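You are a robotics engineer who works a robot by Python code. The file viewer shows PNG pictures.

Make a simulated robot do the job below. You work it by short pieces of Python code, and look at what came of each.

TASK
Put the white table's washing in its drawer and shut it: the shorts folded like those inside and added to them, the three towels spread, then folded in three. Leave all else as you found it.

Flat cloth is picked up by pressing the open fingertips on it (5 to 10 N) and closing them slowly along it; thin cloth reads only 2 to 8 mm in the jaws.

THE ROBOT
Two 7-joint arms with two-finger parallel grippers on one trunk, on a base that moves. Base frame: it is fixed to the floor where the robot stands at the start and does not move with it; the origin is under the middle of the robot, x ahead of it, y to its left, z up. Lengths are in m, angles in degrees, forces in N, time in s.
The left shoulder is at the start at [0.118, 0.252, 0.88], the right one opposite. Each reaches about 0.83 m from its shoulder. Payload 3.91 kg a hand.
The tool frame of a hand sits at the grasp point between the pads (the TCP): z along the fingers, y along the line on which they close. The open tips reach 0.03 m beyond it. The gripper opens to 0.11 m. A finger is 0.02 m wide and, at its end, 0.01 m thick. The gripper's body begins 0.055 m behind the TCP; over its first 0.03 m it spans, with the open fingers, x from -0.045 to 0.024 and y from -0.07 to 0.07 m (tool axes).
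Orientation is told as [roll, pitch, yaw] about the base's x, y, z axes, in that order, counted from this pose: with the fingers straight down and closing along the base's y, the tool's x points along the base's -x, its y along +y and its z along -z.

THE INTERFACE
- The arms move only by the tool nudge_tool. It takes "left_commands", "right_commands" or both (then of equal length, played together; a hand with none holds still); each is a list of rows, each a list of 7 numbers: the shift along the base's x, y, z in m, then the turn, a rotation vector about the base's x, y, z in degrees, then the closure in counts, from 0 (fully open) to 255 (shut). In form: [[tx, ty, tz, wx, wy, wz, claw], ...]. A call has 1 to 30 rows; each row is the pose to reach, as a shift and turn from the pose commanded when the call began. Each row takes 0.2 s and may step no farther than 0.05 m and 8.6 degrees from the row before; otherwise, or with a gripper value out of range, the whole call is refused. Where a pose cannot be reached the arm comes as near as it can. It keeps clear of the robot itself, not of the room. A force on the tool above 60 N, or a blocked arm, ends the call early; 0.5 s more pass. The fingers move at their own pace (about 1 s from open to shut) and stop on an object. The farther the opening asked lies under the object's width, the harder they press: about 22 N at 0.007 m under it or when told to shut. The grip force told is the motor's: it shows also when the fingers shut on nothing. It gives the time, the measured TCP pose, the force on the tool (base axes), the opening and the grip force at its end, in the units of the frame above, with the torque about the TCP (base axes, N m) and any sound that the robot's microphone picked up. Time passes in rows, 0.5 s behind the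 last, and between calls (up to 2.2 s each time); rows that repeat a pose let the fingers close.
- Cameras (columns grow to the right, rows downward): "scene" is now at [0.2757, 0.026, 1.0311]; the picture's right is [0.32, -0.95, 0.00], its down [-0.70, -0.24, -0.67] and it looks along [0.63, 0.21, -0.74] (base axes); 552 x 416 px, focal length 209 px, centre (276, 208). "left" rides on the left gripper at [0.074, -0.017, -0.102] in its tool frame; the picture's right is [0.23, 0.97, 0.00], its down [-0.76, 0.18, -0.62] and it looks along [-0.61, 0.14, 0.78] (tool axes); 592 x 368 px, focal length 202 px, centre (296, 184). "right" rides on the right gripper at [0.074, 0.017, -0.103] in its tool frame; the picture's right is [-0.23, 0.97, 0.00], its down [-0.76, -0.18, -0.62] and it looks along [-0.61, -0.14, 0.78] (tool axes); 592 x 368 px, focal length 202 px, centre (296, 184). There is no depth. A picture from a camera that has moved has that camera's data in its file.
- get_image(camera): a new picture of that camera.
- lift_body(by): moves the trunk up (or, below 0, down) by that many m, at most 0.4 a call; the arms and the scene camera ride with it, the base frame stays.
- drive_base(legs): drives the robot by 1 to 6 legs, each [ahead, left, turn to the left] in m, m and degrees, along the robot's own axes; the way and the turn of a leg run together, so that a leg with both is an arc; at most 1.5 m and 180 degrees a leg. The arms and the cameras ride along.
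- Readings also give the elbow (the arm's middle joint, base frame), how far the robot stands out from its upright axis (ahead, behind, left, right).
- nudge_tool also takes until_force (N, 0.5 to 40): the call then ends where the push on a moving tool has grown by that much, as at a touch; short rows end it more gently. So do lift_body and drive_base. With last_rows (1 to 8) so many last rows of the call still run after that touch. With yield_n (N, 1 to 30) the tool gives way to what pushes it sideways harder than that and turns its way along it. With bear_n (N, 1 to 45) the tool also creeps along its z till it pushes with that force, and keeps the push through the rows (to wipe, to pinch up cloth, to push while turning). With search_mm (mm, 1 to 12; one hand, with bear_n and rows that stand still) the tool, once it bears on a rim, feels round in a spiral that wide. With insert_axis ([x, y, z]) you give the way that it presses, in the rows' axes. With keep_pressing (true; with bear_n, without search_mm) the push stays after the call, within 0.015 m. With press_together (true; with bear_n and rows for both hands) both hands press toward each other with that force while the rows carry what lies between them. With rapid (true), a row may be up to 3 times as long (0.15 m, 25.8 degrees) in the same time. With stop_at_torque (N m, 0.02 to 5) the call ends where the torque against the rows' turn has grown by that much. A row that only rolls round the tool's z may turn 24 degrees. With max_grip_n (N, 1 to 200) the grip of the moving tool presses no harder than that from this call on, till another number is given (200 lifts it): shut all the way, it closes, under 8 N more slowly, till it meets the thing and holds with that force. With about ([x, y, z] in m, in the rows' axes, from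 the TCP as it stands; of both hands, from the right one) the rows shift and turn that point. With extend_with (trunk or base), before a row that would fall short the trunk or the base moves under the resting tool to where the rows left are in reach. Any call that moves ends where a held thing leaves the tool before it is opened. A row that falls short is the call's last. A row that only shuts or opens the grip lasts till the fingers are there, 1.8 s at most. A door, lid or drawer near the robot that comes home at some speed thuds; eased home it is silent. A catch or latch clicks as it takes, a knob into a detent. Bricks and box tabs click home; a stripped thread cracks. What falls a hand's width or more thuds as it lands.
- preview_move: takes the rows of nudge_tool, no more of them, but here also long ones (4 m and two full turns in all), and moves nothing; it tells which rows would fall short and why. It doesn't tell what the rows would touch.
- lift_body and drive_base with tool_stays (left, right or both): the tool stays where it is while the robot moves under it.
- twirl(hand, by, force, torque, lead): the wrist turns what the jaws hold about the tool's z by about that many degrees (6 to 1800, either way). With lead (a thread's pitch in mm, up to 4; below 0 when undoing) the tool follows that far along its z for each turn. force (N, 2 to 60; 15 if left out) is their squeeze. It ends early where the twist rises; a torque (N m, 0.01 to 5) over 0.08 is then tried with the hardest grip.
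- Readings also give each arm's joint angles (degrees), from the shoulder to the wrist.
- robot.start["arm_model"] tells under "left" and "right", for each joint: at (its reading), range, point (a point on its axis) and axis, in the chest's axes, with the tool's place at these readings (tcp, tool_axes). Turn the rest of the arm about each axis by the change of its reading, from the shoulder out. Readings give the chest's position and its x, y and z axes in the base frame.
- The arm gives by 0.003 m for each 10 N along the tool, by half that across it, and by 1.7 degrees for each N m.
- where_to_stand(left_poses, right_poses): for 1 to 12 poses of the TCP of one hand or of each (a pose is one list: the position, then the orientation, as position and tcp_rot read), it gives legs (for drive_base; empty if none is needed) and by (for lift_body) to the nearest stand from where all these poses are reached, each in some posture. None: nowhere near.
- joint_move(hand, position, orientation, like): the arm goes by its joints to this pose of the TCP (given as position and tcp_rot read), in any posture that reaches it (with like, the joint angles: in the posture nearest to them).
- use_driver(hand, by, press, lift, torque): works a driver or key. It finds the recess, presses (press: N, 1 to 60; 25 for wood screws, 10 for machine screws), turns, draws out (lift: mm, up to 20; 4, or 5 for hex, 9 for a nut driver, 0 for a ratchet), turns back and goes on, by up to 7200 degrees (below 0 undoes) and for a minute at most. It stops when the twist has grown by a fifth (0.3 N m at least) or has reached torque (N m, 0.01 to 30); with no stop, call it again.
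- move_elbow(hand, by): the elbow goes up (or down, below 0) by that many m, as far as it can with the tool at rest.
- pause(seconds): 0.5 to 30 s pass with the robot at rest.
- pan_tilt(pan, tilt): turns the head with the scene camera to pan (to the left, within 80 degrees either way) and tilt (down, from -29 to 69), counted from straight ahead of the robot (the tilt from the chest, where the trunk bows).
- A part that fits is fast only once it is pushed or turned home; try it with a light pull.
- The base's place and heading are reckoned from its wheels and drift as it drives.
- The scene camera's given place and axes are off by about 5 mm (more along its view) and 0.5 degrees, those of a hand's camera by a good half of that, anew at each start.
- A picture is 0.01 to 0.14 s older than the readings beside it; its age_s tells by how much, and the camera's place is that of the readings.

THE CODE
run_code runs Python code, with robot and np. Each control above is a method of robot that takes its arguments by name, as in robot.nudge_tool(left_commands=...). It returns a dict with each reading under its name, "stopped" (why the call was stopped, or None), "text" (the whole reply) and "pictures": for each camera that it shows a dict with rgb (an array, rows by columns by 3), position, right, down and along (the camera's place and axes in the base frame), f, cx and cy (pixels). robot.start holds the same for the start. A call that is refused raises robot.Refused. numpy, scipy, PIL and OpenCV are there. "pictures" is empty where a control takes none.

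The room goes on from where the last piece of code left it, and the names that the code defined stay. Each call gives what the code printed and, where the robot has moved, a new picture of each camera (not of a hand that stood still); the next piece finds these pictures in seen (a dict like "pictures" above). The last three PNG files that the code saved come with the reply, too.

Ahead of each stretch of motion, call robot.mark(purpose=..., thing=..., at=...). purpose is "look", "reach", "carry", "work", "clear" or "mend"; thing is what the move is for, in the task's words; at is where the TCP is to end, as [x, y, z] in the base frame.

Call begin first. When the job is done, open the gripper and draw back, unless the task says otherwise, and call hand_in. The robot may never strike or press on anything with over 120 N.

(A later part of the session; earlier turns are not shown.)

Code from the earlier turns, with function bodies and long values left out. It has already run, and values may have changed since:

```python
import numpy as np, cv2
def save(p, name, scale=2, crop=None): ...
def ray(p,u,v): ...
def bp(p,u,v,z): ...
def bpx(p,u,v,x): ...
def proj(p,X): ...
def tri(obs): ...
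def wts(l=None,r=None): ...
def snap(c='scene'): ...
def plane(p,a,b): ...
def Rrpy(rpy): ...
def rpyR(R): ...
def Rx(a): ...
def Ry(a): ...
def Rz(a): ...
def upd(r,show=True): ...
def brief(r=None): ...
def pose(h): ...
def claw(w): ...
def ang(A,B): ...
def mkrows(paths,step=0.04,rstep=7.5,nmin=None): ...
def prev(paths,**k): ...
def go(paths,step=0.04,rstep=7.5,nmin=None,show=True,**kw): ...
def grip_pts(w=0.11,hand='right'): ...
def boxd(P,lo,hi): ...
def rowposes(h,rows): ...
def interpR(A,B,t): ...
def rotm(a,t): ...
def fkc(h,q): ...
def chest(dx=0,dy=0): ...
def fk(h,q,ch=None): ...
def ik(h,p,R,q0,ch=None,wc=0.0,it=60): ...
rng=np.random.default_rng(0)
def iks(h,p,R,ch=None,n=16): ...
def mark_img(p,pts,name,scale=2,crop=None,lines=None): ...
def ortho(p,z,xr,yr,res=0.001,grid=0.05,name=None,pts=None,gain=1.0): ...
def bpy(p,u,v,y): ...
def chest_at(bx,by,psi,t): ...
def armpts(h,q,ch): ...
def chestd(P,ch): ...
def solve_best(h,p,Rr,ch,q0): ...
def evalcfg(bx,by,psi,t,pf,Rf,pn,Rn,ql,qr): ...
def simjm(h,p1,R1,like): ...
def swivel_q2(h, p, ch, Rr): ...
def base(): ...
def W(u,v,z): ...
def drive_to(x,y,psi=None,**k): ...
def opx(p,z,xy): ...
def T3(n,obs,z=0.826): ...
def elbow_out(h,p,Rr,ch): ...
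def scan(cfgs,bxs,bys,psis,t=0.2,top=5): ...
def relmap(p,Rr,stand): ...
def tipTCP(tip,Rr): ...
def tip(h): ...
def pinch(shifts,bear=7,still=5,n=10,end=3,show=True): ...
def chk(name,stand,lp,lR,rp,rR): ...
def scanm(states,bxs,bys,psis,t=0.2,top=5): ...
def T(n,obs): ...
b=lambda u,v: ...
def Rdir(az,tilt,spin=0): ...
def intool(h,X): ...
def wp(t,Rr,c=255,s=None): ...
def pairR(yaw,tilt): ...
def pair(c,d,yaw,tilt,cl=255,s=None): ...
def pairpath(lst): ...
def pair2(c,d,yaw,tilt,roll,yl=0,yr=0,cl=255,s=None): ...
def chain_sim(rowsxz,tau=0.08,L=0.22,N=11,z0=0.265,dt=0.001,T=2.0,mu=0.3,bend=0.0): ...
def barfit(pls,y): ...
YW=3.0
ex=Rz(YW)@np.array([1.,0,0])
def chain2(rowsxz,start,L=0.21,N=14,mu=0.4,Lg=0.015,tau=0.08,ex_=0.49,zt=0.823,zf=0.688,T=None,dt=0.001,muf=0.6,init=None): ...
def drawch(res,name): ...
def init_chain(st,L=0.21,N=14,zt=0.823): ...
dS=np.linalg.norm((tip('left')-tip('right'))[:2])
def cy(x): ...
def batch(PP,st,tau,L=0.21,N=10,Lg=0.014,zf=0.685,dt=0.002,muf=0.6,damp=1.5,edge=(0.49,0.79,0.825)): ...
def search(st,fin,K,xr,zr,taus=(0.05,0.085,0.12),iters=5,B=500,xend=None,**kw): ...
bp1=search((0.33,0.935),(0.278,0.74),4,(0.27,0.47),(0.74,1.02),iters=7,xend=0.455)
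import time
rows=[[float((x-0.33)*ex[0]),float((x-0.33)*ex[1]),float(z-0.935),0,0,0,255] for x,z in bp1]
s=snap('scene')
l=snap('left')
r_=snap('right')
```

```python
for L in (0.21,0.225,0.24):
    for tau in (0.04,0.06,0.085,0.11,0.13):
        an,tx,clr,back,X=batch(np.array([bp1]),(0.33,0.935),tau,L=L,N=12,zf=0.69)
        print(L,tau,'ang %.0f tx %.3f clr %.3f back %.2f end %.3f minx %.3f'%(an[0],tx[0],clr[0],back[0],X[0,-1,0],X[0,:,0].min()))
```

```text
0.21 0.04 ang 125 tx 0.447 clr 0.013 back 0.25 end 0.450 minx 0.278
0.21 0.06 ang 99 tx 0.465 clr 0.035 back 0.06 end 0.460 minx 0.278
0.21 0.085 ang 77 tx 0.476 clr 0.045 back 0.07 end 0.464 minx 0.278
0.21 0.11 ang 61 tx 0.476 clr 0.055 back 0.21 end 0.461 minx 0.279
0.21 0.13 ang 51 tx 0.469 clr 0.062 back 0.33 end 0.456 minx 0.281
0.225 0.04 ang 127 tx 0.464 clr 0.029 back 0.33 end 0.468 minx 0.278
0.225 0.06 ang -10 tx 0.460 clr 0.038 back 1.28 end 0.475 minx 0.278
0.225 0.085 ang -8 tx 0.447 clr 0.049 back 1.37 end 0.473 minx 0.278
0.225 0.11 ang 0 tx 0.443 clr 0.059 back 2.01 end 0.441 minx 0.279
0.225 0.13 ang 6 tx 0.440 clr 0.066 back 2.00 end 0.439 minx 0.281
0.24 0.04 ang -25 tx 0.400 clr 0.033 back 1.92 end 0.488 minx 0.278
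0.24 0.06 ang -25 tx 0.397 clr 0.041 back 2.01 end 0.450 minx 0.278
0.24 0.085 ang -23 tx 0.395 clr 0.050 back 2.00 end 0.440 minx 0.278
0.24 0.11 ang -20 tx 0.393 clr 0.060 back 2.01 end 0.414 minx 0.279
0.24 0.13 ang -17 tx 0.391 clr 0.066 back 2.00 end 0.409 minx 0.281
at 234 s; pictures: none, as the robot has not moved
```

```python
def batch2(PP,st,par,N=12,zf=0.69,dt=0.002,edge=(0.49,0.79,0.825),tilt=18,rec=False,hold=0.6):
    # par: dict of arrays (B,) L,tau,Lg,damp,muf,cd
    B,K,_=PP.shape;t=np.arange(0,K*0.2+hold,dt)
    g=lambda k:np.broadcast_to(np.asarray(par[k],float),(B,)).copy()
    L,tau,Lg,damp,muf,cd=[g(k) for k in('L','tau','Lg','damp','muf','cd')]
    l=L/N;st=np.broadcast_to(np.asarray(st,float),(B,2))
    P=np.concatenate([st[:,None],PP],1)
    X=np.stack([st[:,0:1]+0*np.arange(N+1)[None],st[:,1:2]-l[:,None]*np.arange(N+1)[None]],2)
    X[...,1]=np.maximum(X[...,1],zf)
    V=np.zeros_like(X);kb=(9.81*Lg**3/l**4)[:,None,None]
    f1=P[:,0].copy();f2=f1.copy();touch=np.zeros(B,bool);an=np.zeros(B);tx=np.zeros(B);clr=np.ones(B);back=np.zeros(B);tra=[]
    dirn=np.array([np.sin(np.radians(tilt)),-np.cos(np.radians(tilt))])
    for ii,ti in enumerate(t):
        k=min(int(ti/0.2),K-1);s=min((ti-k*0.2)/0.2,1);H=P[:,k]*(1-s)+P[:,k+1]*s
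        f1+=(H-f1)*dt/tau[:,None];f2+=(f1-f2)*dt/tau[:,None]
        Xe=np.concatenate([(f2-l[:,None]*dirn)[:,None],X],1)
        c=Xe[:,:-2]-2*Xe[:,1:-1]+Xe[:,2:];A=np.zeros_like(Xe);A[:,:-2]-=kb*c;A[:,1:-1]+=2*kb*c;A[:,2:]-=kb*c;A=A[:,1:];A[...,1]-=9.81
        tg=np.gradient(X,axis=1);tg/=np.linalg.norm(tg,axis=2,keepdims=True)+1e-9;nr=np.stack([-tg[...,1],tg[...,0]],-1)
        vn=(V*nr).sum(-1,keepdims=True);A-=cd[:,None,None]*np.abs(vn)*vn*nr
        V+=A*dt;V*=1-damp[:,None,None]*dt;Xn=X+V*dt
        for it in range(8):
            Xn[:,0]=f2
            for s_ in(0,1):
                a=np.arange(s_,N,2);d=Xn[:,a+1]-Xn[:,a];n=np.linalg.norm(d,axis=2,keepdims=True)+1e-9;cc=(n-l[:,None,None])*d/n
                w=np.where(a==0,0,0.5)[None,:,None];Xn[:,a]+=w*cc;Xn[:,a+1]-=(1-w)*cc
        pen=np.maximum(zf-Xn[...,1],0);hit=(pen>0).any(1);new=hit&~touch
        d=Xn[:,-1]-Xn[:,-3];an[new]=np.degrees(np.arctan2(d[new,0],-d[new,1]));tx[new]=Xn[new,-1,0];touch|=hit
        Xn[...,1]+=pen;dx=Xn[...,0]-X[...,0];Xn[...,0]-=np.sign(dx)*np.minimum(np.abs(dx),muf[:,None]*pen)
        back=np.where(touch,np.maximum(back,(Xn[:,-4:-1,0]-Xn[:,-3:,0]).max(1)/l+1),back)
        if edge: clr=np.minimum(clr,np.hypot(np.maximum(edge[0]-Xn[...,0],0),Xn[...,1]-np.clip(Xn[...,1],edge[1],edge[2])).min(1))
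        V=(Xn-X)/dt;X=Xn
        if rec and ii%40==0: tra.append(X.copy())
    return (an,tx,clr,back,X,tra) if rec else (an,tx,clr,back,X)
B=1500
par=dict(L=rng.uniform(0.215,0.255,B),tau=rng.uniform(0.04,0.13,B),Lg=rng.uniform(0.008,0.028,B),damp=rng.uniform(0.3,4,B),muf=rng.uniform(0.3,1.2,B),cd=rng.uniform(0,4,B))
t0=time.time()
an,tx,clr,back,X=batch2(np.tile(np.array(bp1)[None],(B,1,1)),(0.33,0.935),par)
print(time.time()-t0)
end=X[:,-1,0];mx=X[...,0].min(1);flat=(np.diff(X[:,-5:,0],axis=1)>0.012).all(1)
ok=flat&(np.abs(end-0.443)<0.012)
print(ok.sum(),flat.sum())
o=np.argsort(np.where(ok,mx,9))[:25]
for i in o: print({k:round(float(v[i]),3) for k,v in par.items()},'end %.3f minx %.3f an %.0f back %.2f'%(end[i],mx[i],an[i],back[i]))
```

```text
10.820857286453247
3 295
{'L': 0.218, 'tau': 0.128, 'Lg': 0.021, 'damp': 1.903, 'muf': 0.975, 'cd': 1.714} end 0.452 minx 0.278 an 26 back 0.93
{'L': 0.216, 'tau': 0.121, 'Lg': 0.014, 'damp': 2.758, 'muf': 1.104, 'cd': 0.627} end 0.451 minx 0.279 an 19 back 1.32
{'L': 0.216, 'tau': 0.128, 'Lg': 0.012, 'damp': 1.875, 'muf': 1.11, 'cd': 2.262} end 0.454 minx 0.279 an 26 back 0.86
{'L': 0.245, 'tau': 0.092, 'Lg': 0.01, 'damp': 2.186, 'muf': 0.839, 'cd': 3.319} end 0.400 minx 0.278 an 0 back 2.00
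{'L': 0.242, 'tau': 0.078, 'Lg': 0.014, 'damp': 2.16, 'muf': 0.35, 'cd': 2.478} end 0.414 minx 0.278 an -22 back 2.00
{'L': 0.255, 'tau': 0.058, 'Lg': 0.025, 'damp': 3.641, 'muf': 0.811, 'cd': 3.478} end 0.384 minx 0.278 an 0 back 2.00
{'L': 0.221, 'tau': 0.119, 'Lg': 0.016, 'damp': 2.219, 'muf': 0.855, 'cd': 3.939} end 0.426 minx 0.279 an -4 back 2.00
{'L': 0.239, 'tau': 0.071, 'Lg': 0.028, 'damp': 0.533, 'muf': 1.182, 'cd': 3.055} end 0.421 minx 0.278 an -22 back 2.00
{'L': 0.249, 'tau': 0.13, 'Lg': 0.026, 'damp': 1.608, 'muf': 0.476, 'cd': 0.951} end 0.386 minx 0.280 an 0 back 2.01
{'L': 0.25, 'tau': 0.122, 'Lg': 0.025, 'damp': 3.573, 'muf': 0.319, 'cd': 1.845} end 0.376 minx 0.279 an 0 back 2.00
{'L': 0.25, 'tau': 0.049, 'Lg': 0.012, 'damp': 2.02, 'muf': 0.419, 'cd': 1.779} end 0.451 minx 0.278 an 0 back 2.00
{'L': 0.23, 'tau': 0.111, 'Lg': 0.021, 'damp': 3.815, 'muf': 1.039, 'cd': 2.003} end 0.399 minx 0.279 an -20 back 2.00
{'L': 0.225, 'tau': 0.114, 'Lg': 0.022, 'damp': 2.662, 'muf': 0.682, 'cd': 3.247} end 0.411 minx 0.279 an -12 back 2.01
{'L': 0.228, 'tau': 0.088, 'Lg': 0.028, 'damp': 0.646, 'muf': 0.449, 'cd': 0.16} end 0.473 minx 0.278 an -2 back 1.06
{'L': 0.244, 'tau': 0.118, 'Lg': 0.023, 'damp': 2.216, 'muf': 1.084, 'cd': 2.434} end 0.387 minx 0.279 an -18 back 2.00
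{'L': 0.218, 'tau': 0.095, 'Lg': 0.026, 'damp': 0.874, 'muf': 0.809, 'cd': 2.181} end 0.474 minx 0.278 an 61 back 0.18
{'L': 0.242, 'tau': 0.106, 'Lg': 0.01, 'damp': 3.858, 'muf': 0.902, 'cd': 1.796} end 0.389 minx 0.279 an -21 back 2.00
{'L': 0.239, 'tau': 0.061, 'Lg': 0.02, 'damp': 3.19, 'muf': 0.35, 'cd': 0.206} end 0.417 minx 0.278 an -27 back 2.00
{'L': 0.239, 'tau': 0.084, 'Lg': 0.017, 'damp': 3.535, 'muf': 0.771, 'cd': 2.927} end 0.398 minx 0.278 an -23 back 2.00
{'L': 0.218, 'tau': 0.103, 'Lg': 0.019, 'damp': 2.406, 'muf': 1.027, 'cd': 2.073} end 0.442 minx 0.278 an 8 back 2.01
{'L': 0.232, 'tau': 0.102, 'Lg': 0.027, 'damp': 0.664, 'muf': 0.678, 'cd': 0.352} end 0.441 minx 0.278 an -13 back 2.00
{'L': 0.217, 'tau': 0.1, 'Lg': 0.018, 'damp': 0.463, 'muf': 0.44, 'cd': 2.857} end 0.465 minx 0.278 an 64 back 0.18
{'L': 0.254, 'tau': 0.104, 'Lg': 0.017, 'damp': 0.552, 'muf': 0.602, 'cd': 1.002} end 0.413 minx 0.278 an 0 back 2.00
{'L': 0.237, 'tau': 0.123, 'Lg': 0.015, 'damp': 1.132, 'muf': 0.99, 'cd': 1.104} end 0.413 minx 0.279 an -17 back 2.01
{'L': 0.244, 'tau': 0.101, 'Lg': 0.015, 'damp': 2.898, 'muf': 1.004, 'cd': 3.443} end 0.390 minx 0.278 an -20 back 2.00
at 234 s; pictures: none, as the robot has not moved
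```

```python
PS=[dict(L=0.205,tau=0.075,Lg=0.014,damp=1.5,muf=0.8,cd=0.5),dict(L=0.205,tau=0.12,Lg=0.014,damp=2.5,muf=0.8,cd=1.5),
    dict(L=0.235,tau=0.075,Lg=0.012,damp=1.5,muf=0.8,cd=0.5),dict(L=0.235,tau=0.12,Lg=0.012,damp=2.5,muf=0.8,cd=2.0),dict(L=0.22,tau=0.10,Lg=0.018,damp=1.5,muf=0.8,cd=1.0)]
def evalsw(Z,fin,PS=PS):
    B,K1,_=Z.shape;st=Z[:,0];PP=np.concatenate([Z[:,1:],np.tile(np.array(fin)[None,None],(B,1,1))],1)
    M=len(PS);par={k:np.repeat([p[k] for p in PS],B) for k in PS[0]}
    an,tx,clr,back,X=batch2(np.tile(PP,(M,1,1)),np.tile(st,(M,1)),par,N=10,zf=0.688,dt=0.0025,hold=0.45)
    taut=fin[0]+np.sqrt(par['L']**2-0.052**2)-0.008
    s=-np.maximum(55-an,0)-np.maximum(an-100,0)-3000*np.maximum(0.005-clr,0)-40*np.maximum(back-0.6,0)-600*np.maximum(taut-X[:,-1,0],0)-200*np.maximum(taut+0.01-tx,0)
    s=s.reshape(M,B);stp=np.linalg.norm(np.diff(np.concatenate([st[:,None],PP],1),axis=1),axis=2)
    sc=0.7*s.min(0)+0.3*s.mean(0)-2000*np.maximum(stp-0.145,0).sum(1)-200*np.maximum(stp[:,-1]-0.07,0)
    return sc,np.stack([an,tx,clr,back,X[:,-1,0]],1).reshape(M,B,5)
def cem(mu,sg,fin,iters,B=260,best=None):
    for it in range(iters):
        Z=mu+sg*rng.standard_normal((B,)+mu.shape)
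        Z[...,0]=np.clip(Z[...,0],0.25,0.56);Z[...,1]=np.clip(Z[...,1],0.745,1.06);Z[:,0,1]=np.clip(Z[:,0,1],0.945,1.02);Z[:,0,0]=np.clip(Z[:,0,0],0.25,0.44)
        Z[...,1]=np.where(Z[...,0]>0.43,np.maximum(Z[...,1],0.86),Z[...,1])
        if best is not None: Z[0]=best[1]
        sc,inf=evalsw(Z,fin);o=np.argsort(-sc)[:22];mu=Z[o].mean(0);sg=Z[o].std(0)+0.004;best=(sc[o[0]],Z[o[0]].copy(),inf[:,o[0]])
    return mu,sg,best
fin=(0.268,0.742)
mu=np.array([(0.29,0.96),(0.37,0.99),(0.48,0.96),(0.38,0.89),(0.31,0.78)]);sg=np.full_like(mu,0.035)
t0=time.time();mu,sg,best=cem(mu,sg,fin,9);print(time.time()-t0)
print(best[0],np.round(best[1],3).tolist());print(np.round(best[2],3))
```

```text
49.092896461486816
-14.642958875344911 [[0.354, 0.945], [0.398, 1.015], [0.505, 0.941], [0.363, 0.912], [0.328, 0.781]]
[[7.5942e+01 4.7000e-01 4.0000e-03 1.4500e-01 4.5400e-01]
 [4.4102e+01 4.6900e-01 2.8000e-02 4.7800e-01 4.5000e-01]
 [8.3255e+01 5.0000e-01 1.2000e-02 7.1000e-02 4.8500e-01]
 [4.5945e+01 4.9400e-01 3.7000e-02 4.2000e-01 4.8600e-01]
 [5.9736e+01 4.9000e-01 1.6000e-02 2.8100e-01 4.6900e-01]]
at 234 s; pictures: none, as the robot has not moved
```

```python
t0=time.time();sg=sg+0.01;mu,sg,best=cem(mu,sg,fin,9,best=best);print(time.time()-t0)
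print(best[0],np.round(best[1],3).tolist());print(np.round(best[2],3))
old=np.array([[(0.33,0.935)]+[tuple(b) for b in bp1[:-1]]]);print(evalsw(old,(0.278,0.74)))
```

```text
47.980677366256714
-13.332405085672582 [[0.321, 1.02], [0.39, 0.998], [0.497, 0.927], [0.359, 0.909], [0.334, 0.775]]
[[7.7051e+01 4.7600e-01 1.0000e-03 1.2100e-01 4.5300e-01]
 [4.5220e+01 4.7200e-01 3.2000e-02 4.5300e-01 4.5500e-01]
 [8.1695e+01 5.0800e-01 1.3000e-02 6.2000e-02 4.8400e-01]
 [4.3025e+01 4.9400e-01 4.3000e-02 4.4000e-01 4.8700e-01]
 [6.0523e+01 4.9600e-01 1.7000e-02 2.5900e-01 4.7100e-01]]
(array([-170.67638031]), array([[[ 8.10156330e+01,  4.67610225e-01,  4.17782242e-02,
          7.32548465e-02,  4.59368547e-01]],

       [[ 4.53074693e+01,  4.59097576e-01,  6.65979662e-02,
          4.17280001e-01,  4.53831857e-01]],

       [[-2.31229989e+01,  4.12914257e-01,  4.78557761e-02,
          2.01661623e+00,  4.40281009e-01]],

       [[-1.69250353e+01,  3.97477788e-01,  7.09158068e-02,
          2.00442900e+00,  4.05493431e-01]],

       [[ 5.87601453e+01,  4.82525585e-01,  5.57094774e-02,
          2.53713002e-01,  4.74250850e-01]]]))
at 234 s; pictures: none, as the robot has not moved
```

```python
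mu6=np.array([(0.36,0.95),(0.30,0.97),(0.39,1.0),(0.50,0.95),(0.37,0.90),(0.32,0.78)]);sg6=np.full_like(mu6,0.03)
t0=time.time();mu6,sg6,best6=cem(mu6,sg6,fin,12);print(time.time()-t0)
print(best6[0],np.round(best6[1],3).tolist());print(np.round(best6[2],3))
```

```text
73.49507761001587
-15.108891648296828 [[0.351, 0.975], [0.311, 1.014], [0.394, 0.968], [0.509, 0.94], [0.37, 0.909], [0.329, 0.774]]
[[8.1071e+01 4.8100e-01 0.0000e+00 8.5000e-02 4.5400e-01]
 [4.7227e+01 4.8200e-01 2.2000e-02 4.0000e-01 4.5400e-01]
 [8.0181e+01 5.1900e-01 4.0000e-03 5.6000e-02 4.8400e-01]
 [4.5163e+01 5.0500e-01 3.6000e-02 4.1000e-01 4.8800e-01]
 [6.2959e+01 5.0600e-01 7.0000e-03 2.1600e-01 4.7000e-01]]
at 234 s; pictures: none, as the robot has not moved
```

```python
PS2=[dict(L=0.205,tau=0.09,Lg=0.014,damp=1.5,muf=0.8,cd=0.8),dict(L=0.205,tau=0.125,Lg=0.014,damp=2.5,muf=0.8,cd=2.0),
    dict(L=0.238,tau=0.09,Lg=0.012,damp=1.5,muf=0.8,cd=0.8),dict(L=0.238,tau=0.125,Lg=0.012,damp=2.5,muf=0.8,cd=2.0),dict(L=0.22,tau=0.11,Lg=0.018,damp=1.5,muf=0.8,cd=1.0)]
evalsw.__defaults__=(PS2,)
fin=(0.284,0.738)
mu=best[1].copy();sg=np.full_like(mu,0.018)
t0=time.time();mu,sg,bestb=cem(mu,sg,fin,13);print(time.time()-t0)
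print(bestb[0],np.round(bestb[1],3).tolist());print(np.round(bestb[2],3))
Z=bestb[1];M=len(PS2);par={k:np.array([p[k] for p in PS2]) for k in PS2[0]}
an,tx,clr,back,X,tra=batch2(np.tile(np.vstack([Z[1:],fin])[None],(M,1,1)),Z[0],par,N=12,zf=0.688,rec=True)
drawch([('L%.3f t%.3f'%(PS2[i]['L'],PS2[i]['tau']),(X[i],[t_[i] for t_ in tra])) for i in range(M)],'c.png')
```

```text
70.7275903224945
-16.35232766865864 [[0.278, 0.999], [0.417, 0.994], [0.511, 0.948], [0.379, 0.908], [0.348, 0.769]]
[[6.7727e+01 4.9900e-01 0.0000e+00 2.0600e-01 4.7300e-01]
 [4.5011e+01 4.9100e-01 1.2000e-02 4.4000e-01 4.7200e-01]
 [6.9876e+01 5.3800e-01 0.0000e+00 1.3300e-01 5.0600e-01]
 [4.4243e+01 5.1800e-01 2.4000e-02 4.2900e-01 5.1000e-01]
 [5.7563e+01 5.1500e-01 0.0000e+00 2.7900e-01 4.8700e-01]]
at 234 s; pictures: c.png
```

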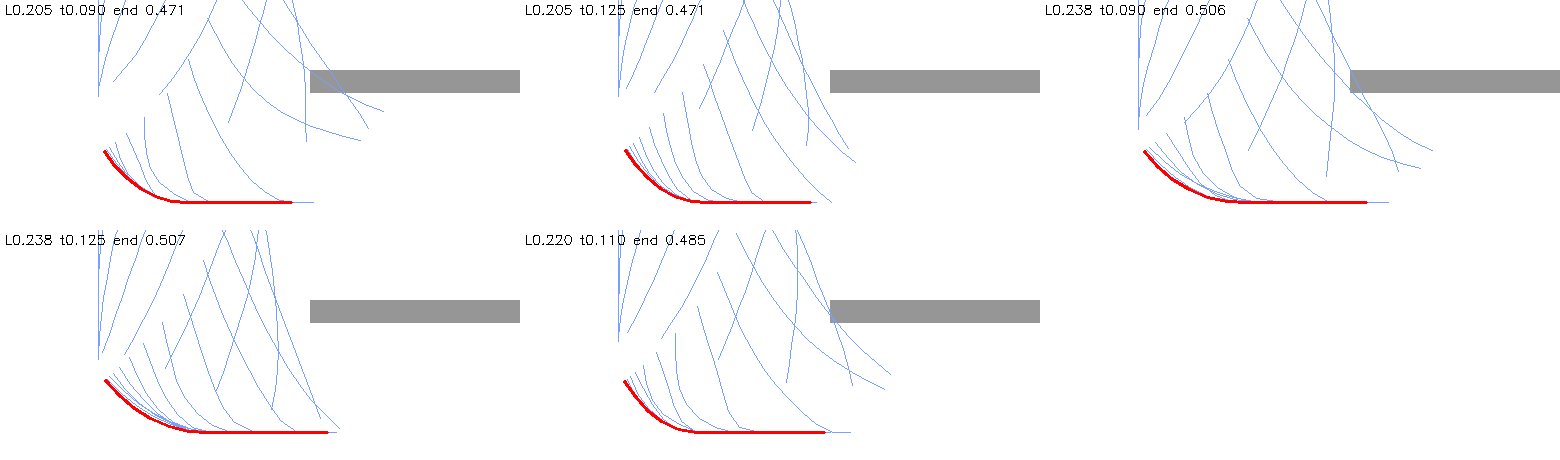

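```python
c=np.array([best[1]*(1-a)+bestb[1]*a for a in (0,0.25,0.5)]+[[(0.31,0.99),(0.395,0.995),(0.497,0.932),(0.365,0.905),(0.336,0.772)],[(0.30,0.975),(0.395,0.995),(0.495,0.935),(0.365,0.905),(0.336,0.772)]])
sc,inf=evalsw(c,fin)
np.set_printoptions(suppress=True,linewidth=160)
for i in range(len(c)): print(np.round(c[i],3).tolist(),round(sc[i],1));print(np.round(inf[:,i],3))
```

```text
[[0.321, 1.02], [0.39, 0.998], [0.497, 0.927], [0.359, 0.909], [0.334, 0.775]] -37.1
[[64.66   0.479  0.01   0.241  0.46 ]
 [43.193  0.47   0.036  0.487  0.457]
 [71.421  0.514  0.021  0.145  0.5  ]
 [34.034  0.488  0.045  0.633  0.481]
 [55.401  0.493  0.022  0.317  0.474]]
[[0.31, 1.015], [0.397, 0.997], [0.501, 0.932], [0.364, 0.909], [0.337, 0.773]] -26.8
[[64.829  0.483  0.001  0.232  0.463]
 [43.66   0.475  0.03   0.471  0.461]
 [71.031  0.521  0.014  0.142  0.505]
 [38.532  0.497  0.04   0.529  0.49 ]
 [55.918  0.499  0.013  0.308  0.478]]
[[0.3, 1.01], [0.404, 0.996], [0.504, 0.938], [0.369, 0.908], [0.341, 0.772]] -20.0
[[65.875  0.489  0.     0.225  0.466]
 [44.122  0.481  0.023  0.459  0.465]
 [70.694  0.527  0.006  0.139  0.508]
 [41.092  0.504  0.034  0.48   0.498]
 [56.521  0.505  0.005  0.3    0.48 ]]
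[[0.31, 0.99], [0.395, 0.995], [0.497, 0.932], [0.365, 0.905], [0.336, 0.772]] -59.7
[[64.218  0.484  0.004  0.235  0.464]
 [43.448  0.475  0.033  0.467  0.462]
 [70.488  0.521  0.017  0.148  0.505]
 [27.685  0.487  0.042  1.121  0.473]
 [55.48   0.499  0.017  0.307  0.479]]
[[0.3, 0.975], [0.395, 0.995], [0.495, 0.935], [0.365, 0.905], [0.336, 0.772]] -44.4
[[64.459  0.484  0.003  0.234  0.463]
 [43.703  0.475  0.033  0.468  0.462]
 [70.052  0.521  0.016  0.148  0.504]
 [29.42   0.489  0.043  0.747  0.479]
 [55.827  0.5    0.016  0.305  0.478]]
at 234 s; pictures: none, as the robot has not moved
```

```python
Z=best[1]*0.6+bestb[1]*0.4;print(np.round(Z,3))
robot.mark(purpose='mend',thing='the folded shorts, bottom layer looped back',at=[0.29,0.058,1.04])
P=lambda x,z,s=None: pair([x,cy(x),z],dS,YW,18,255,s)
path=pairpath([P(0.33,0.83,0.04),P(0.335,0.93,0.04),P(Z[0,0],Z[0,1],0.025)])
prev(path)
go(path)
s=snap('scene');l=snap('left');r_=snap('right')
save(s,'s.png',4,crop=(150,100,420,320));save(l,'l.png',2);save(r_,'r.png',2)
print(tip('left'),tip('right'))
```

```text
[[0.304 1.012]
 [0.401 0.996]
 [0.503 0.935]
 [0.367 0.909]
 [0.339 0.772]]
rows 10
every row is in reach
  l [0.2896, 0.0586, 1.0398] [17.8, 0.3, -86.8] F [-0.7, -0.2, -0.8] w 0.0074 g 20.3 q [140.4, 29.7, -89.3, 107.7, 91.7, -91.4, -11.6] el [0.131, 0.3442, 1.1859]
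  r [0.3008, -0.1444, 1.04] [-17.9, -0.1, 93.3] F [-0.1, 0.2, -1.5] w 0.0066 g 14.7 q [130.5, 30.2, -77.4, 108.1, 85.8, -99.9, -13.8] el [0.1781, -0.439, 1.141]
  > left joints allow a turn about the tool's z of: [160.0, -180.0]
  > right joints allow a turn about the tool's z of: [180.0, -150.0]
  > robot x, y, heading: [-0.2137, -0.0646, 2.7]
  > stops so far: 2
[0.29874821 0.05926126 1.01123651] [ 0.31000254 -0.14381948  1.01145221]
at 238 s; pictures: scene, right, left, s.png, l.png, r.png
```

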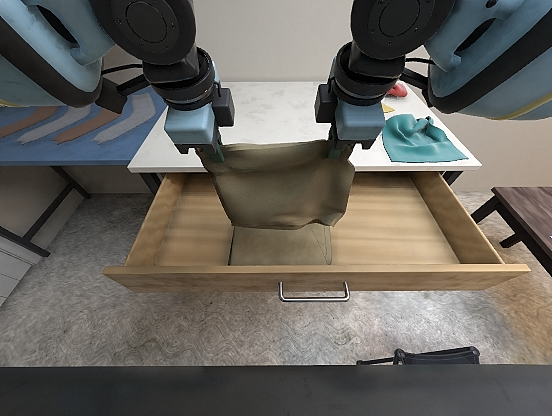

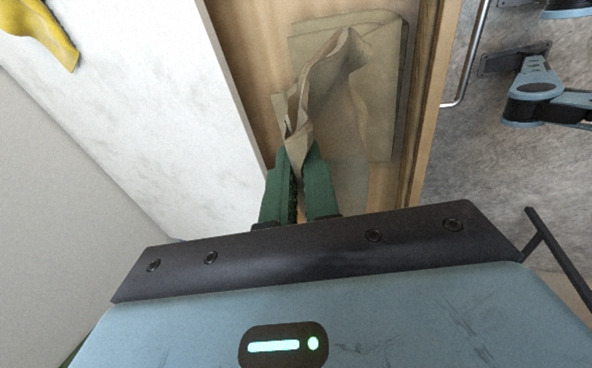

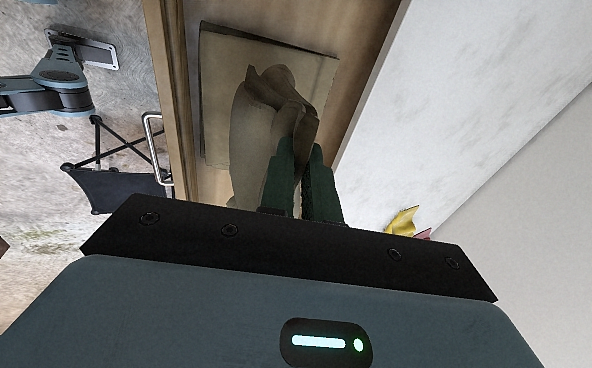

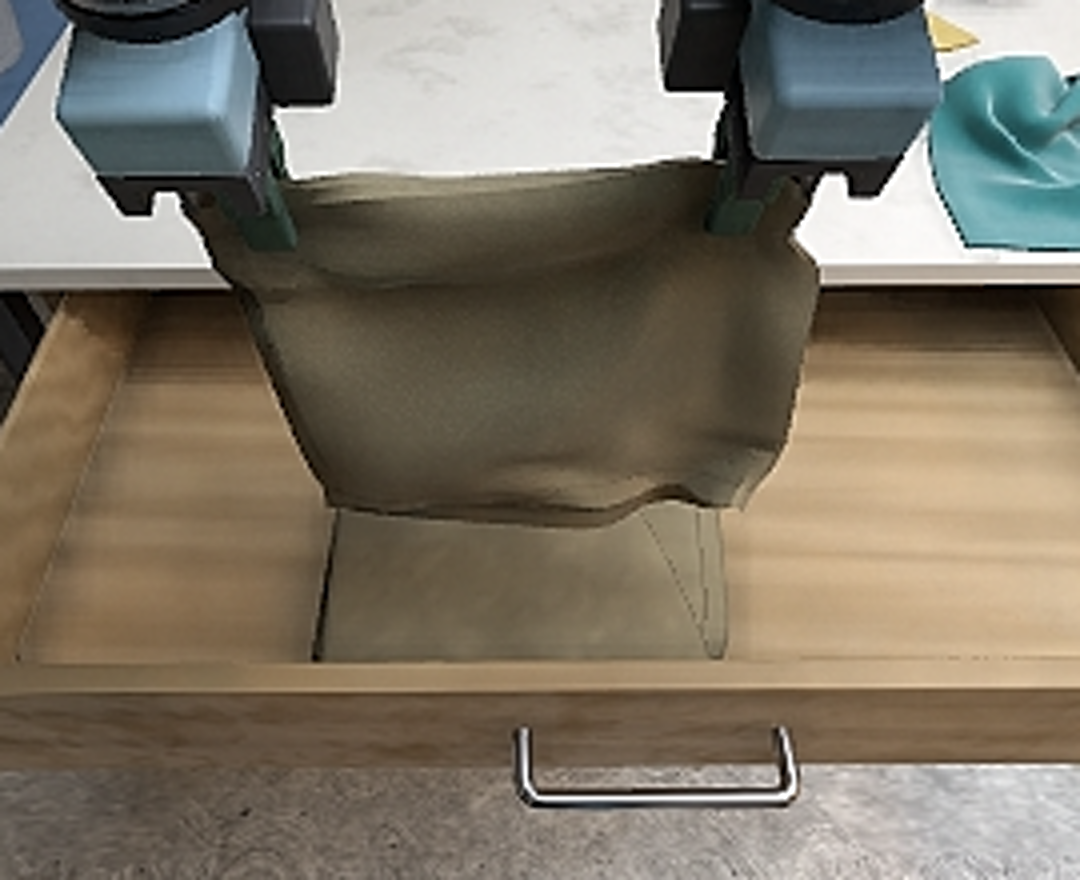

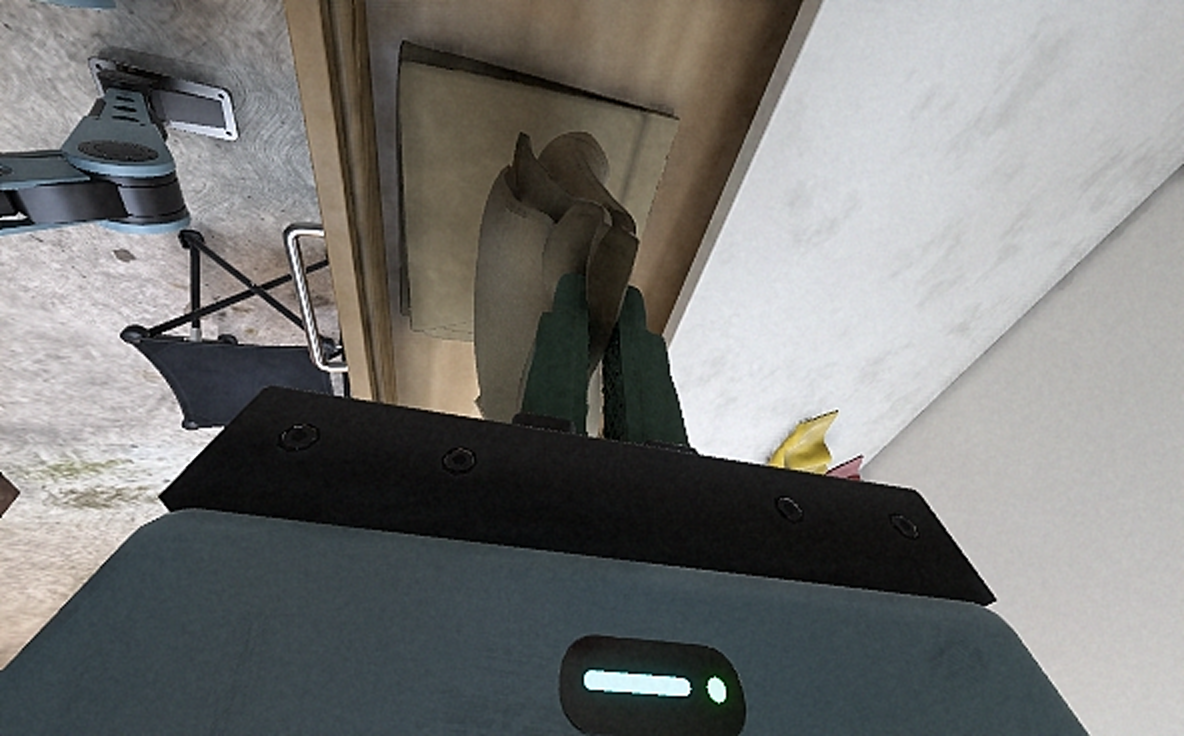

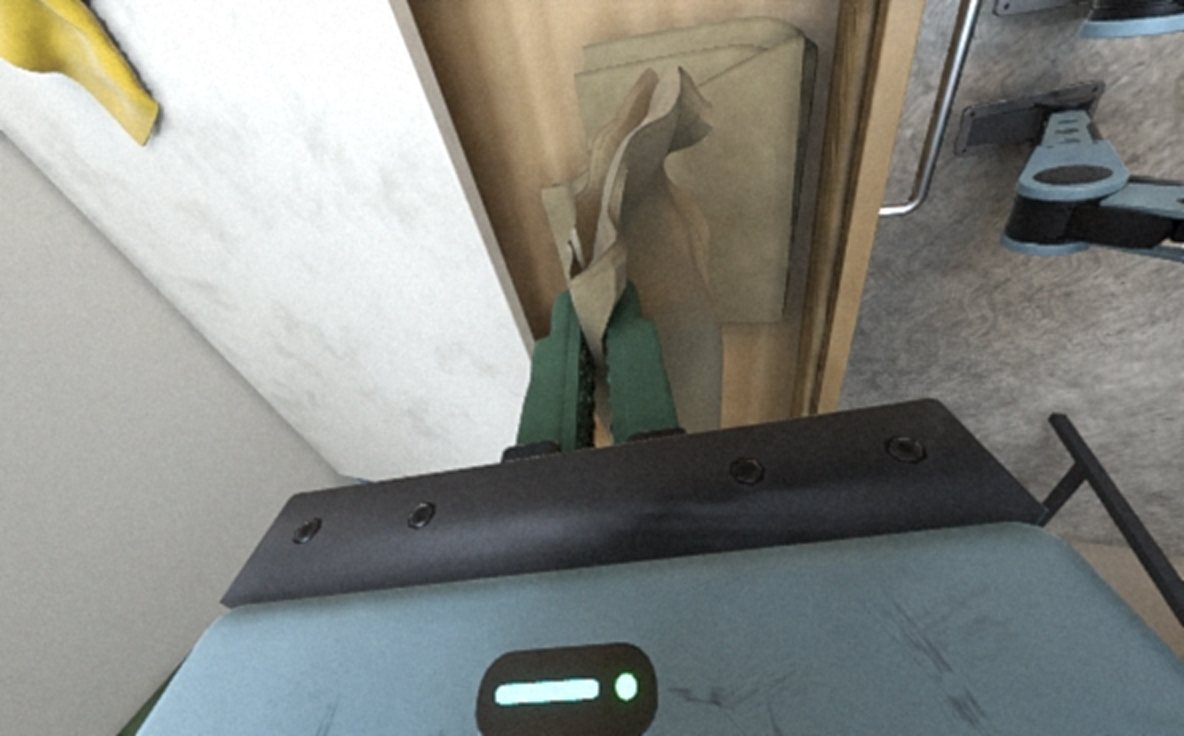

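```python
print(tri([(s,335,227.5),(r_,342,34)]));print(tri([(s,232,226),(l,261,66)]))
print(bpx(s,295,231.5,0.29),bpx(s,295,231.5,0.30))
```

```text
(array([ 0.30557417, -0.19312271,  0.77771753]), [array([-0.7, -0.5]), array([ 1. , -1.8])])
(array([0.30715887, 0.07554028, 0.7697905 ]), [array([ 2. , -1.8]), array([-2.8, -4.6])])
[ 0.29       -0.08959764  0.77243097] [ 0.3        -0.09084928  0.75622158]
at 238 s; pictures: none, as the robot has not moved
```

```python
W2=np.vstack([Z[1:]+[0.002,0.005],[(0.28,0.738)]])
rows=[[float((x-Z[0,0])*ex[0]),float((x-Z[0,0])*ex[1]),float(z-Z[0,1]),0,0,0,255] for x,z in W2]
print(np.round(rows,3),np.linalg.norm(np.diff(np.vstack([Z[0],W2]),axis=0),axis=1))
print(robot.preview_move(left_commands=rows,right_commands=rows)['text'])
robot.mark(purpose='carry',thing='the folded shorts, onto those in the drawer',at=[0.266,0.058,0.767])
r=upd(robot.nudge_tool(left_commands=rows,right_commands=rows,rapid=True))
s=snap('scene');l=snap('left');r_=snap('right')
a=ortho(l,0.69,(0.18,0.58),(-0.28,0.18),res=0.0005,gain=1.6,name='l.png')
a=ortho(r_,0.69,(0.18,0.58),(-0.28,0.18),res=0.0005,gain=1.2,name='r.png')
a=ortho(s,0.69,(0.18,0.58),(-0.28,0.18),res=0.0005,gain=1.4,name='s.png')
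print(tip('left'),tip('right'))
```

```text
[[  0.099   0.005  -0.01    0.      0.      0.    255.   ]
 [  0.2     0.011  -0.071   0.      0.      0.    255.   ]
 [  0.065   0.003  -0.098   0.      0.      0.    255.   ]
 [  0.037   0.002  -0.234   0.      0.      0.    255.   ]
 [ -0.024  -0.001  -0.274   0.      0.      0.    255.   ]] [0.0996824  0.11836008 0.13819689 0.13905405 0.07290094]
every row is in reach
  l [0.2658, 0.0571, 0.7663] [17.7, 0.1, -86.7] F [-0.2, -0.3, 0.8] w 0.0074 g 20.2 q [114.7, 28.8, -107.4, 112.7, 58.2, -73.6, 2.5] el [0.1481, 0.3409, 1.0411]
  r [0.2764, -0.1457, 0.7667] [-17.9, 0.0, 93.1] F [0.5, -0.1, 0.9] w 0.0066 g 14.9 q [104.7, 32.1, -95.8, 113.4, 53.4, -80.6, -4.5] el [0.1669, -0.4489, 0.9969]
  > left joints allow a turn about the tool's z of: [190.0, -250.0]
  > right joints allow a turn about the tool's z of: [250.0, -190.0]
  > robot x, y, heading: [-0.2136, -0.0645, 2.7]
  > stops so far: 2
[0.274903   0.05767484 0.7377202 ] [ 0.28560721 -0.14520136  0.73815217]
at 243 s; pictures: scene, right, left, l.png, r.png, s.png
```

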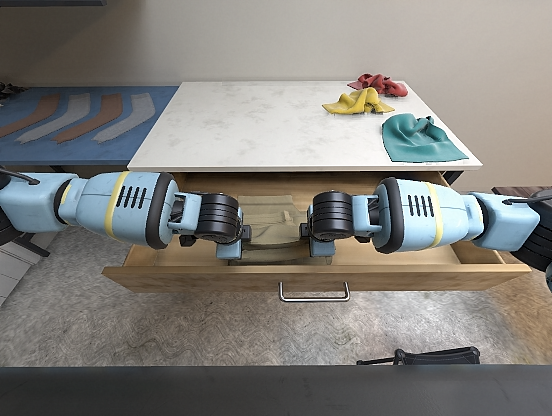

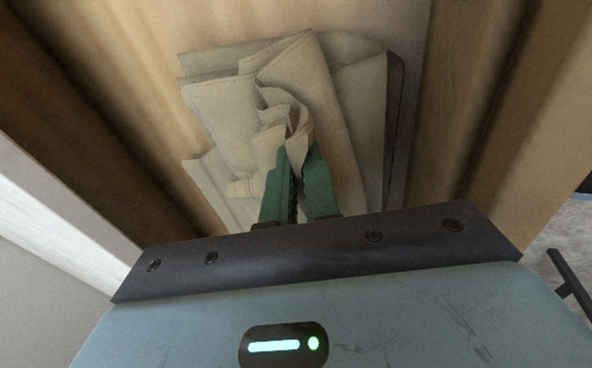

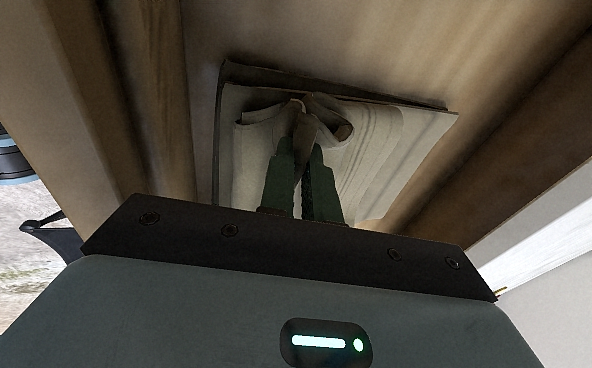

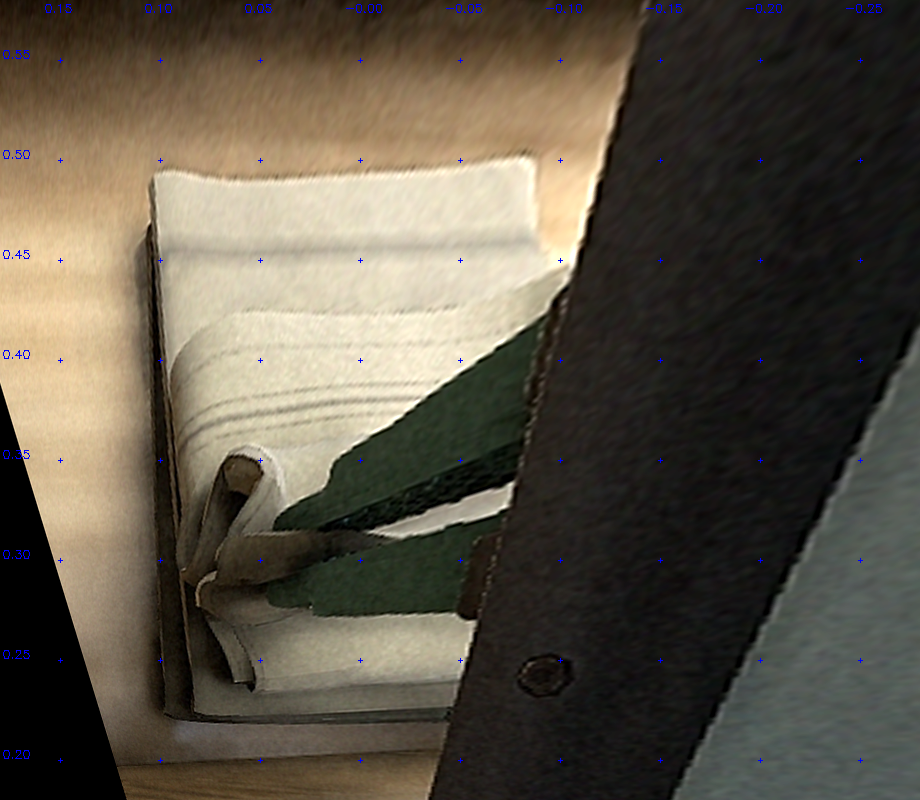

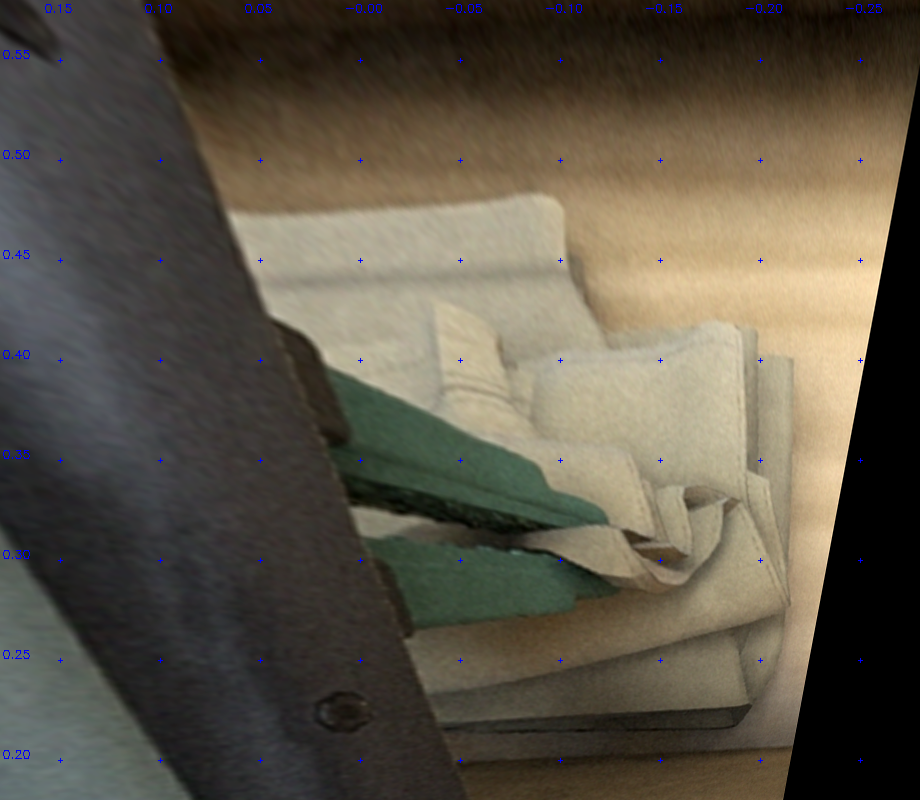

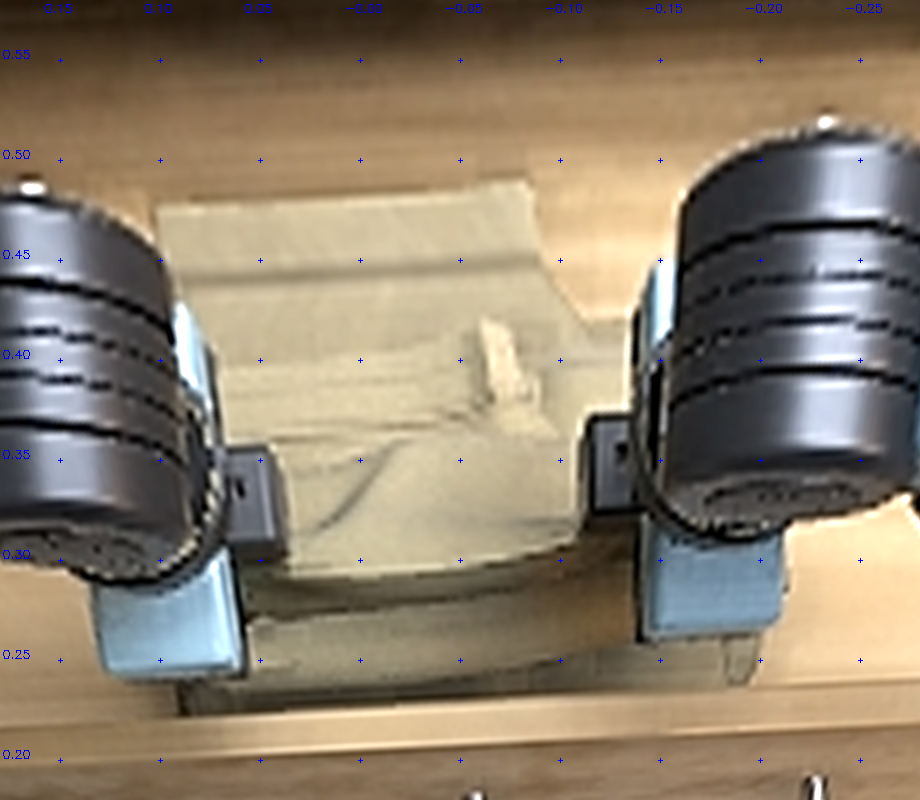

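```python
def batch3(PP,st,par,N=12,zf=0.69,dt=0.002,tilt=18,rec=False,hold=0.7,ex_=0.492,table=True):
    B,K,_=PP.shape
    g=lambda k:np.broadcast_to(np.asarray(par[k],float),(B,)).copy()
    L,tau,Lg,damp,muf,cd,rt=[g(k) for k in('L','tau','Lg','damp','muf','cd','rt')]
    t=np.arange(0,K*rt.max()+hold,dt);ar=np.arange(B)
    l=L/N;st=np.broadcast_to(np.asarray(st,float),(B,2))
    P=np.concatenate([st[:,None],PP],1)
    X=np.stack([st[:,0:1]+0*np.arange(N+1)[None],st[:,1:2]-l[:,None]*np.arange(N+1)[None]],2)
    X[...,1]=np.maximum(X[...,1],zf)
    V=np.zeros_like(X);kb=(9.81*Lg**3/l**4)[:,None,None]
    f1=P[:,0].copy();f2=f1.copy();touch=np.zeros(B,bool);an=np.zeros(B);tx=np.zeros(B);clr=np.ones(B);back=np.zeros(B);tra=[]
    dirn=np.array([np.sin(np.radians(tilt)),-np.cos(np.radians(tilt))])
    for ii,ti in enumerate(t):
        k=np.minimum((ti/rt).astype(int),K-1);s=np.minimum((ti-k*rt)/rt,1)[:,None];H=P[ar,k]*(1-s)+P[ar,k+1]*s
        f1+=(H-f1)*dt/tau[:,None];f2+=(f1-f2)*dt/tau[:,None]
        Xe=np.concatenate([(f2-l[:,None]*dirn)[:,None],X],1)
        c=Xe[:,:-2]-2*Xe[:,1:-1]+Xe[:,2:];A=np.zeros_like(Xe);A[:,:-2]-=kb*c;A[:,1:-1]+=2*kb*c;A[:,2:]-=kb*c;A=A[:,1:];A[...,1]-=9.81
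        tg=np.gradient(X,axis=1);tg/=np.linalg.norm(tg,axis=2,keepdims=True)+1e-9;nr=np.stack([-tg[...,1],tg[...,0]],-1)
        vn=(V*nr).sum(-1,keepdims=True);A-=cd[:,None,None]*np.abs(vn)*vn*nr
        V+=A*dt;V*=1-damp[:,None,None]*dt;Xn=X+V*dt
        for it in range(8):
            Xn[:,0]=f2
            for s_ in(0,1):
                a=np.arange(s_,N,2);d=Xn[:,a+1]-Xn[:,a];n=np.linalg.norm(d,axis=2,keepdims=True)+1e-9;cc=(n-l[:,None,None])*d/n
                w=np.where(a==0,0,0.5)[None,:,None];Xn[:,a]+=w*cc;Xn[:,a+1]-=(1-w)*cc
        if table:
            rr=0.016;q=np.stack([np.maximum(Xn[...,0],ex_+0.008),np.clip(Xn[...,1],0.80,0.811)],-1);d=Xn-q;n=np.linalg.norm(d,axis=2,keepdims=True)+1e-9
            clr=np.minimum(clr,n[...,0].min(1)-rr);Xn+=np.maximum(rr-n,0)*d/n
        pen=np.maximum(zf-Xn[...,1],0);hit=(pen>0).any(1);new=hit&~touch
        d=Xn[:,-1]-Xn[:,-3];an[new]=np.degrees(np.arctan2(d[new,0],-d[new,1]));tx[new]=Xn[new,-1,0];touch|=hit
        Xn[...,1]+=pen;dx=Xn[...,0]-X[...,0];Xn[...,0]-=np.sign(dx)*np.minimum(np.abs(dx),muf[:,None]*pen)
        back=np.where(touch,np.maximum(back,(Xn[:,-4:-1,0]-Xn[:,-3:,0]).max(1)/l+1),back)
        V=(Xn-X)/dt;X=Xn
        if rec and ii%40==0: tra.append(X.copy())
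    return (an,tx,clr,back,X,tra) if rec else (an,tx,clr,back,X)
B=2000
par=dict(L=rng.uniform(0.222,0.242,B),tau=rng.uniform(0.02,0.13,B),Lg=rng.uniform(0.008,0.03,B),damp=rng.uniform(0.2,5,B),muf=rng.uniform(0.2,1.2,B),cd=rng.uniform(0,4,B)*rng.integers(0,2,B),rt=np.where(rng.random(B)<0.5,0.2,rng.uniform(0.2,0.36,B)))
t0=time.time()
o1=batch3(np.tile(np.array(bp1)[None],(B,1,1)),(0.33,0.935),par,zf=0.686)
o2=batch3(np.tile(W2[None],(B,1,1)),Z[0],par,zf=0.686)
print(time.time()-t0)
def feat(o):
    X=o[4];return X[:,-1,0],X[...,0].min(1),(np.diff(X[:,-5:,0],axis=1)>0.010).all(1)
e1,m1,f1_=feat(o1);e2,m2,f2_=feat(o2)
err=np.hypot(e1-0.443,e2-0.412)+0.05*(~f1_)+0.05*(~f2_)
for i in np.argsort(err)[:25]: print({k:round(float(v[i]),3) for k,v in par.items()},'| %.3f %.3f %d an %.0f| %.3f %.3f %d an %.0f clr %.3f'%(e1[i],m1[i],f1_[i],o1[0][i],e2[i],m2[i],f2_[i],o2[0][i],o2[2][i]))
```

```text
42.91700267791748
{'L': 0.224, 'tau': 0.079, 'Lg': 0.027, 'damp': 1.26, 'muf': 0.876, 'cd': 0.0, 'rt': 0.286} | 0.442 0.268 1 an 46| 0.413 0.264 1 an 4 clr -0.001
{'L': 0.23, 'tau': 0.11, 'Lg': 0.02, 'damp': 1.364, 'muf': 0.971, 'cd': 0.0, 'rt': 0.34} | 0.443 0.265 1 an 32| 0.414 0.280 1 an 1 clr -0.000
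{'L': 0.231, 'tau': 0.03, 'Lg': 0.012, 'damp': 1.745, 'muf': 0.957, 'cd': 0.0, 'rt': 0.286} | 0.445 0.278 1 an 86| 0.413 0.280 1 an 39 clr -0.001
{'L': 0.229, 'tau': 0.102, 'Lg': 0.017, 'damp': 1.498, 'muf': 1.087, 'cd': 0.0, 'rt': 0.339} | 0.442 0.265 1 an 35| 0.415 0.280 1 an 3 clr -0.000
{'L': 0.224, 'tau': 0.031, 'Lg': 0.014, 'damp': 0.869, 'muf': 1.107, 'cd': 1.121, 'rt': 0.263} | 0.440 0.278 1 an 97| 0.414 0.280 1 an 21 clr -0.001
{'L': 0.232, 'tau': 0.039, 'Lg': 0.016, 'damp': 1.081, 'muf': 0.569, 'cd': 0.0, 'rt': 0.263} | 0.444 0.263 1 an 91| 0.416 0.280 1 an 19 clr -0.001
{'L': 0.228, 'tau': 0.043, 'Lg': 0.029, 'damp': 2.484, 'muf': 1.156, 'cd': 0.0, 'rt': 0.322} | 0.442 0.265 1 an 44| 0.417 0.247 1 an 22 clr -0.000
{'L': 0.232, 'tau': 0.118, 'Lg': 0.024, 'damp': 0.523, 'muf': 0.878, 'cd': 1.208, 'rt': 0.349} | 0.442 0.263 1 an 30| 0.417 0.245 1 an -1 clr -0.000
{'L': 0.23, 'tau': 0.1, 'Lg': 0.012, 'damp': 0.929, 'muf': 0.634, 'cd': 0.0, 'rt': 0.295} | 0.439 0.278 1 an 47| 0.409 0.280 1 an 13 clr -0.001
{'L': 0.235, 'tau': 0.123, 'Lg': 0.01, 'damp': 1.306, 'muf': 0.402, 'cd': 1.712, 'rt': 0.347} | 0.440 0.278 1 an 14| 0.416 0.280 1 an 16 clr -0.000
{'L': 0.241, 'tau': 0.1, 'Lg': 0.024, 'damp': 0.303, 'muf': 0.446, 'cd': 0.0, 'rt': 0.316} | 0.442 0.257 1 an -1| 0.417 0.280 1 an 8 clr -0.000
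{'L': 0.24, 'tau': 0.122, 'Lg': 0.024, 'damp': 0.708, 'muf': 0.219, 'cd': 0.288, 'rt': 0.337} | 0.439 0.259 1 an 5| 0.416 0.240 1 an 10 clr -0.001
{'L': 0.223, 'tau': 0.081, 'Lg': 0.03, 'damp': 0.456, 'muf': 0.567, 'cd': 0.0, 'rt': 0.247} | 0.448 0.271 1 an 57| 0.415 0.266 1 an 18 clr -0.001
{'L': 0.228, 'tau': 0.061, 'Lg': 0.016, 'damp': 0.838, 'muf': 0.635, 'cd': 0.0, 'rt': 0.259} | 0.449 0.270 1 an 76| 0.411 0.278 1 an 12 clr -0.001
{'L': 0.229, 'tau': 0.087, 'Lg': 0.019, 'damp': 1.63, 'muf': 1.042, 'cd': 0.0, 'rt': 0.34} | 0.437 0.264 1 an 38| 0.409 0.280 1 an 1 clr -0.000
{'L': 0.223, 'tau': 0.051, 'Lg': 0.018, 'damp': 3.078, 'muf': 1.162, 'cd': 0.0, 'rt': 0.318} | 0.440 0.268 1 an 47| 0.418 0.280 1 an 8 clr -0.001
{'L': 0.229, 'tau': 0.044, 'Lg': 0.009, 'damp': 2.869, 'muf': 0.774, 'cd': 0.0, 'rt': 0.328} | 0.436 0.278 1 an 56| 0.411 0.280 1 an 14 clr -0.001
{'L': 0.237, 'tau': 0.121, 'Lg': 0.012, 'damp': 0.494, 'muf': 0.442, 'cd': 0.0, 'rt': 0.285} | 0.444 0.278 1 an 46| 0.419 0.280 1 an 10 clr -0.001
{'L': 0.239, 'tau': 0.074, 'Lg': 0.01, 'damp': 1.196, 'muf': 0.581, 'cd': 0.0, 'rt': 0.319} | 0.436 0.278 1 an -5| 0.412 0.280 1 an 8 clr -0.001
{'L': 0.227, 'tau': 0.097, 'Lg': 0.009, 'damp': 1.886, 'muf': 0.664, 'cd': 0.0, 'rt': 0.316} | 0.437 0.278 1 an 41| 0.415 0.280 1 an 13 clr -0.001
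{'L': 0.232, 'tau': 0.05, 'Lg': 0.028, 'damp': 2.214, 'muf': 1.19, 'cd': 0.0, 'rt': 0.348} | 0.441 0.262 1 an 43| 0.419 0.246 1 an 24 clr -0.001
{'L': 0.235, 'tau': 0.073, 'Lg': 0.021, 'damp': 2.047, 'muf': 1.005, 'cd': 0.0, 'rt': 0.359} | 0.444 0.262 1 an -0| 0.419 0.263 1 an 6 clr -0.001
{'L': 0.229, 'tau': 0.031, 'Lg': 0.023, 'damp': 1.307, 'muf': 0.788, 'cd': 0.0, 'rt': 0.263} | 0.447 0.267 1 an 86| 0.419 0.280 1 an 42 clr -0.001
{'L': 0.236, 'tau': 0.106, 'Lg': 0.013, 'damp': 0.492, 'muf': 0.983, 'cd': 0.847, 'rt': 0.34} | 0.444 0.267 1 an 38| 0.419 0.280 1 an 8 clr -0.001
{'L': 0.231, 'tau': 0.021, 'Lg': 0.021, 'damp': 2.245, 'muf': 1.139, 'cd': 0.0, 'rt': 0.326} | 0.436 0.262 1 an 55| 0.409 0.280 1 an 13 clr -0.001
at 243 s; pictures: none, as the robot has not moved
```

```python
for xt in (0.20,0.17,0.14):
    print(xt);prev(pairpath([P(xt,0.742,0.03)]))
save(l,'l.png',2);save(r_,'r.png',2)
```

```text
0.2
rows 3
every row is in reach
0.17
rows 4
every row is in reach
0.14
rows 5
every row is in reach
at 243 s; pictures: scene, l.png, r.png
```

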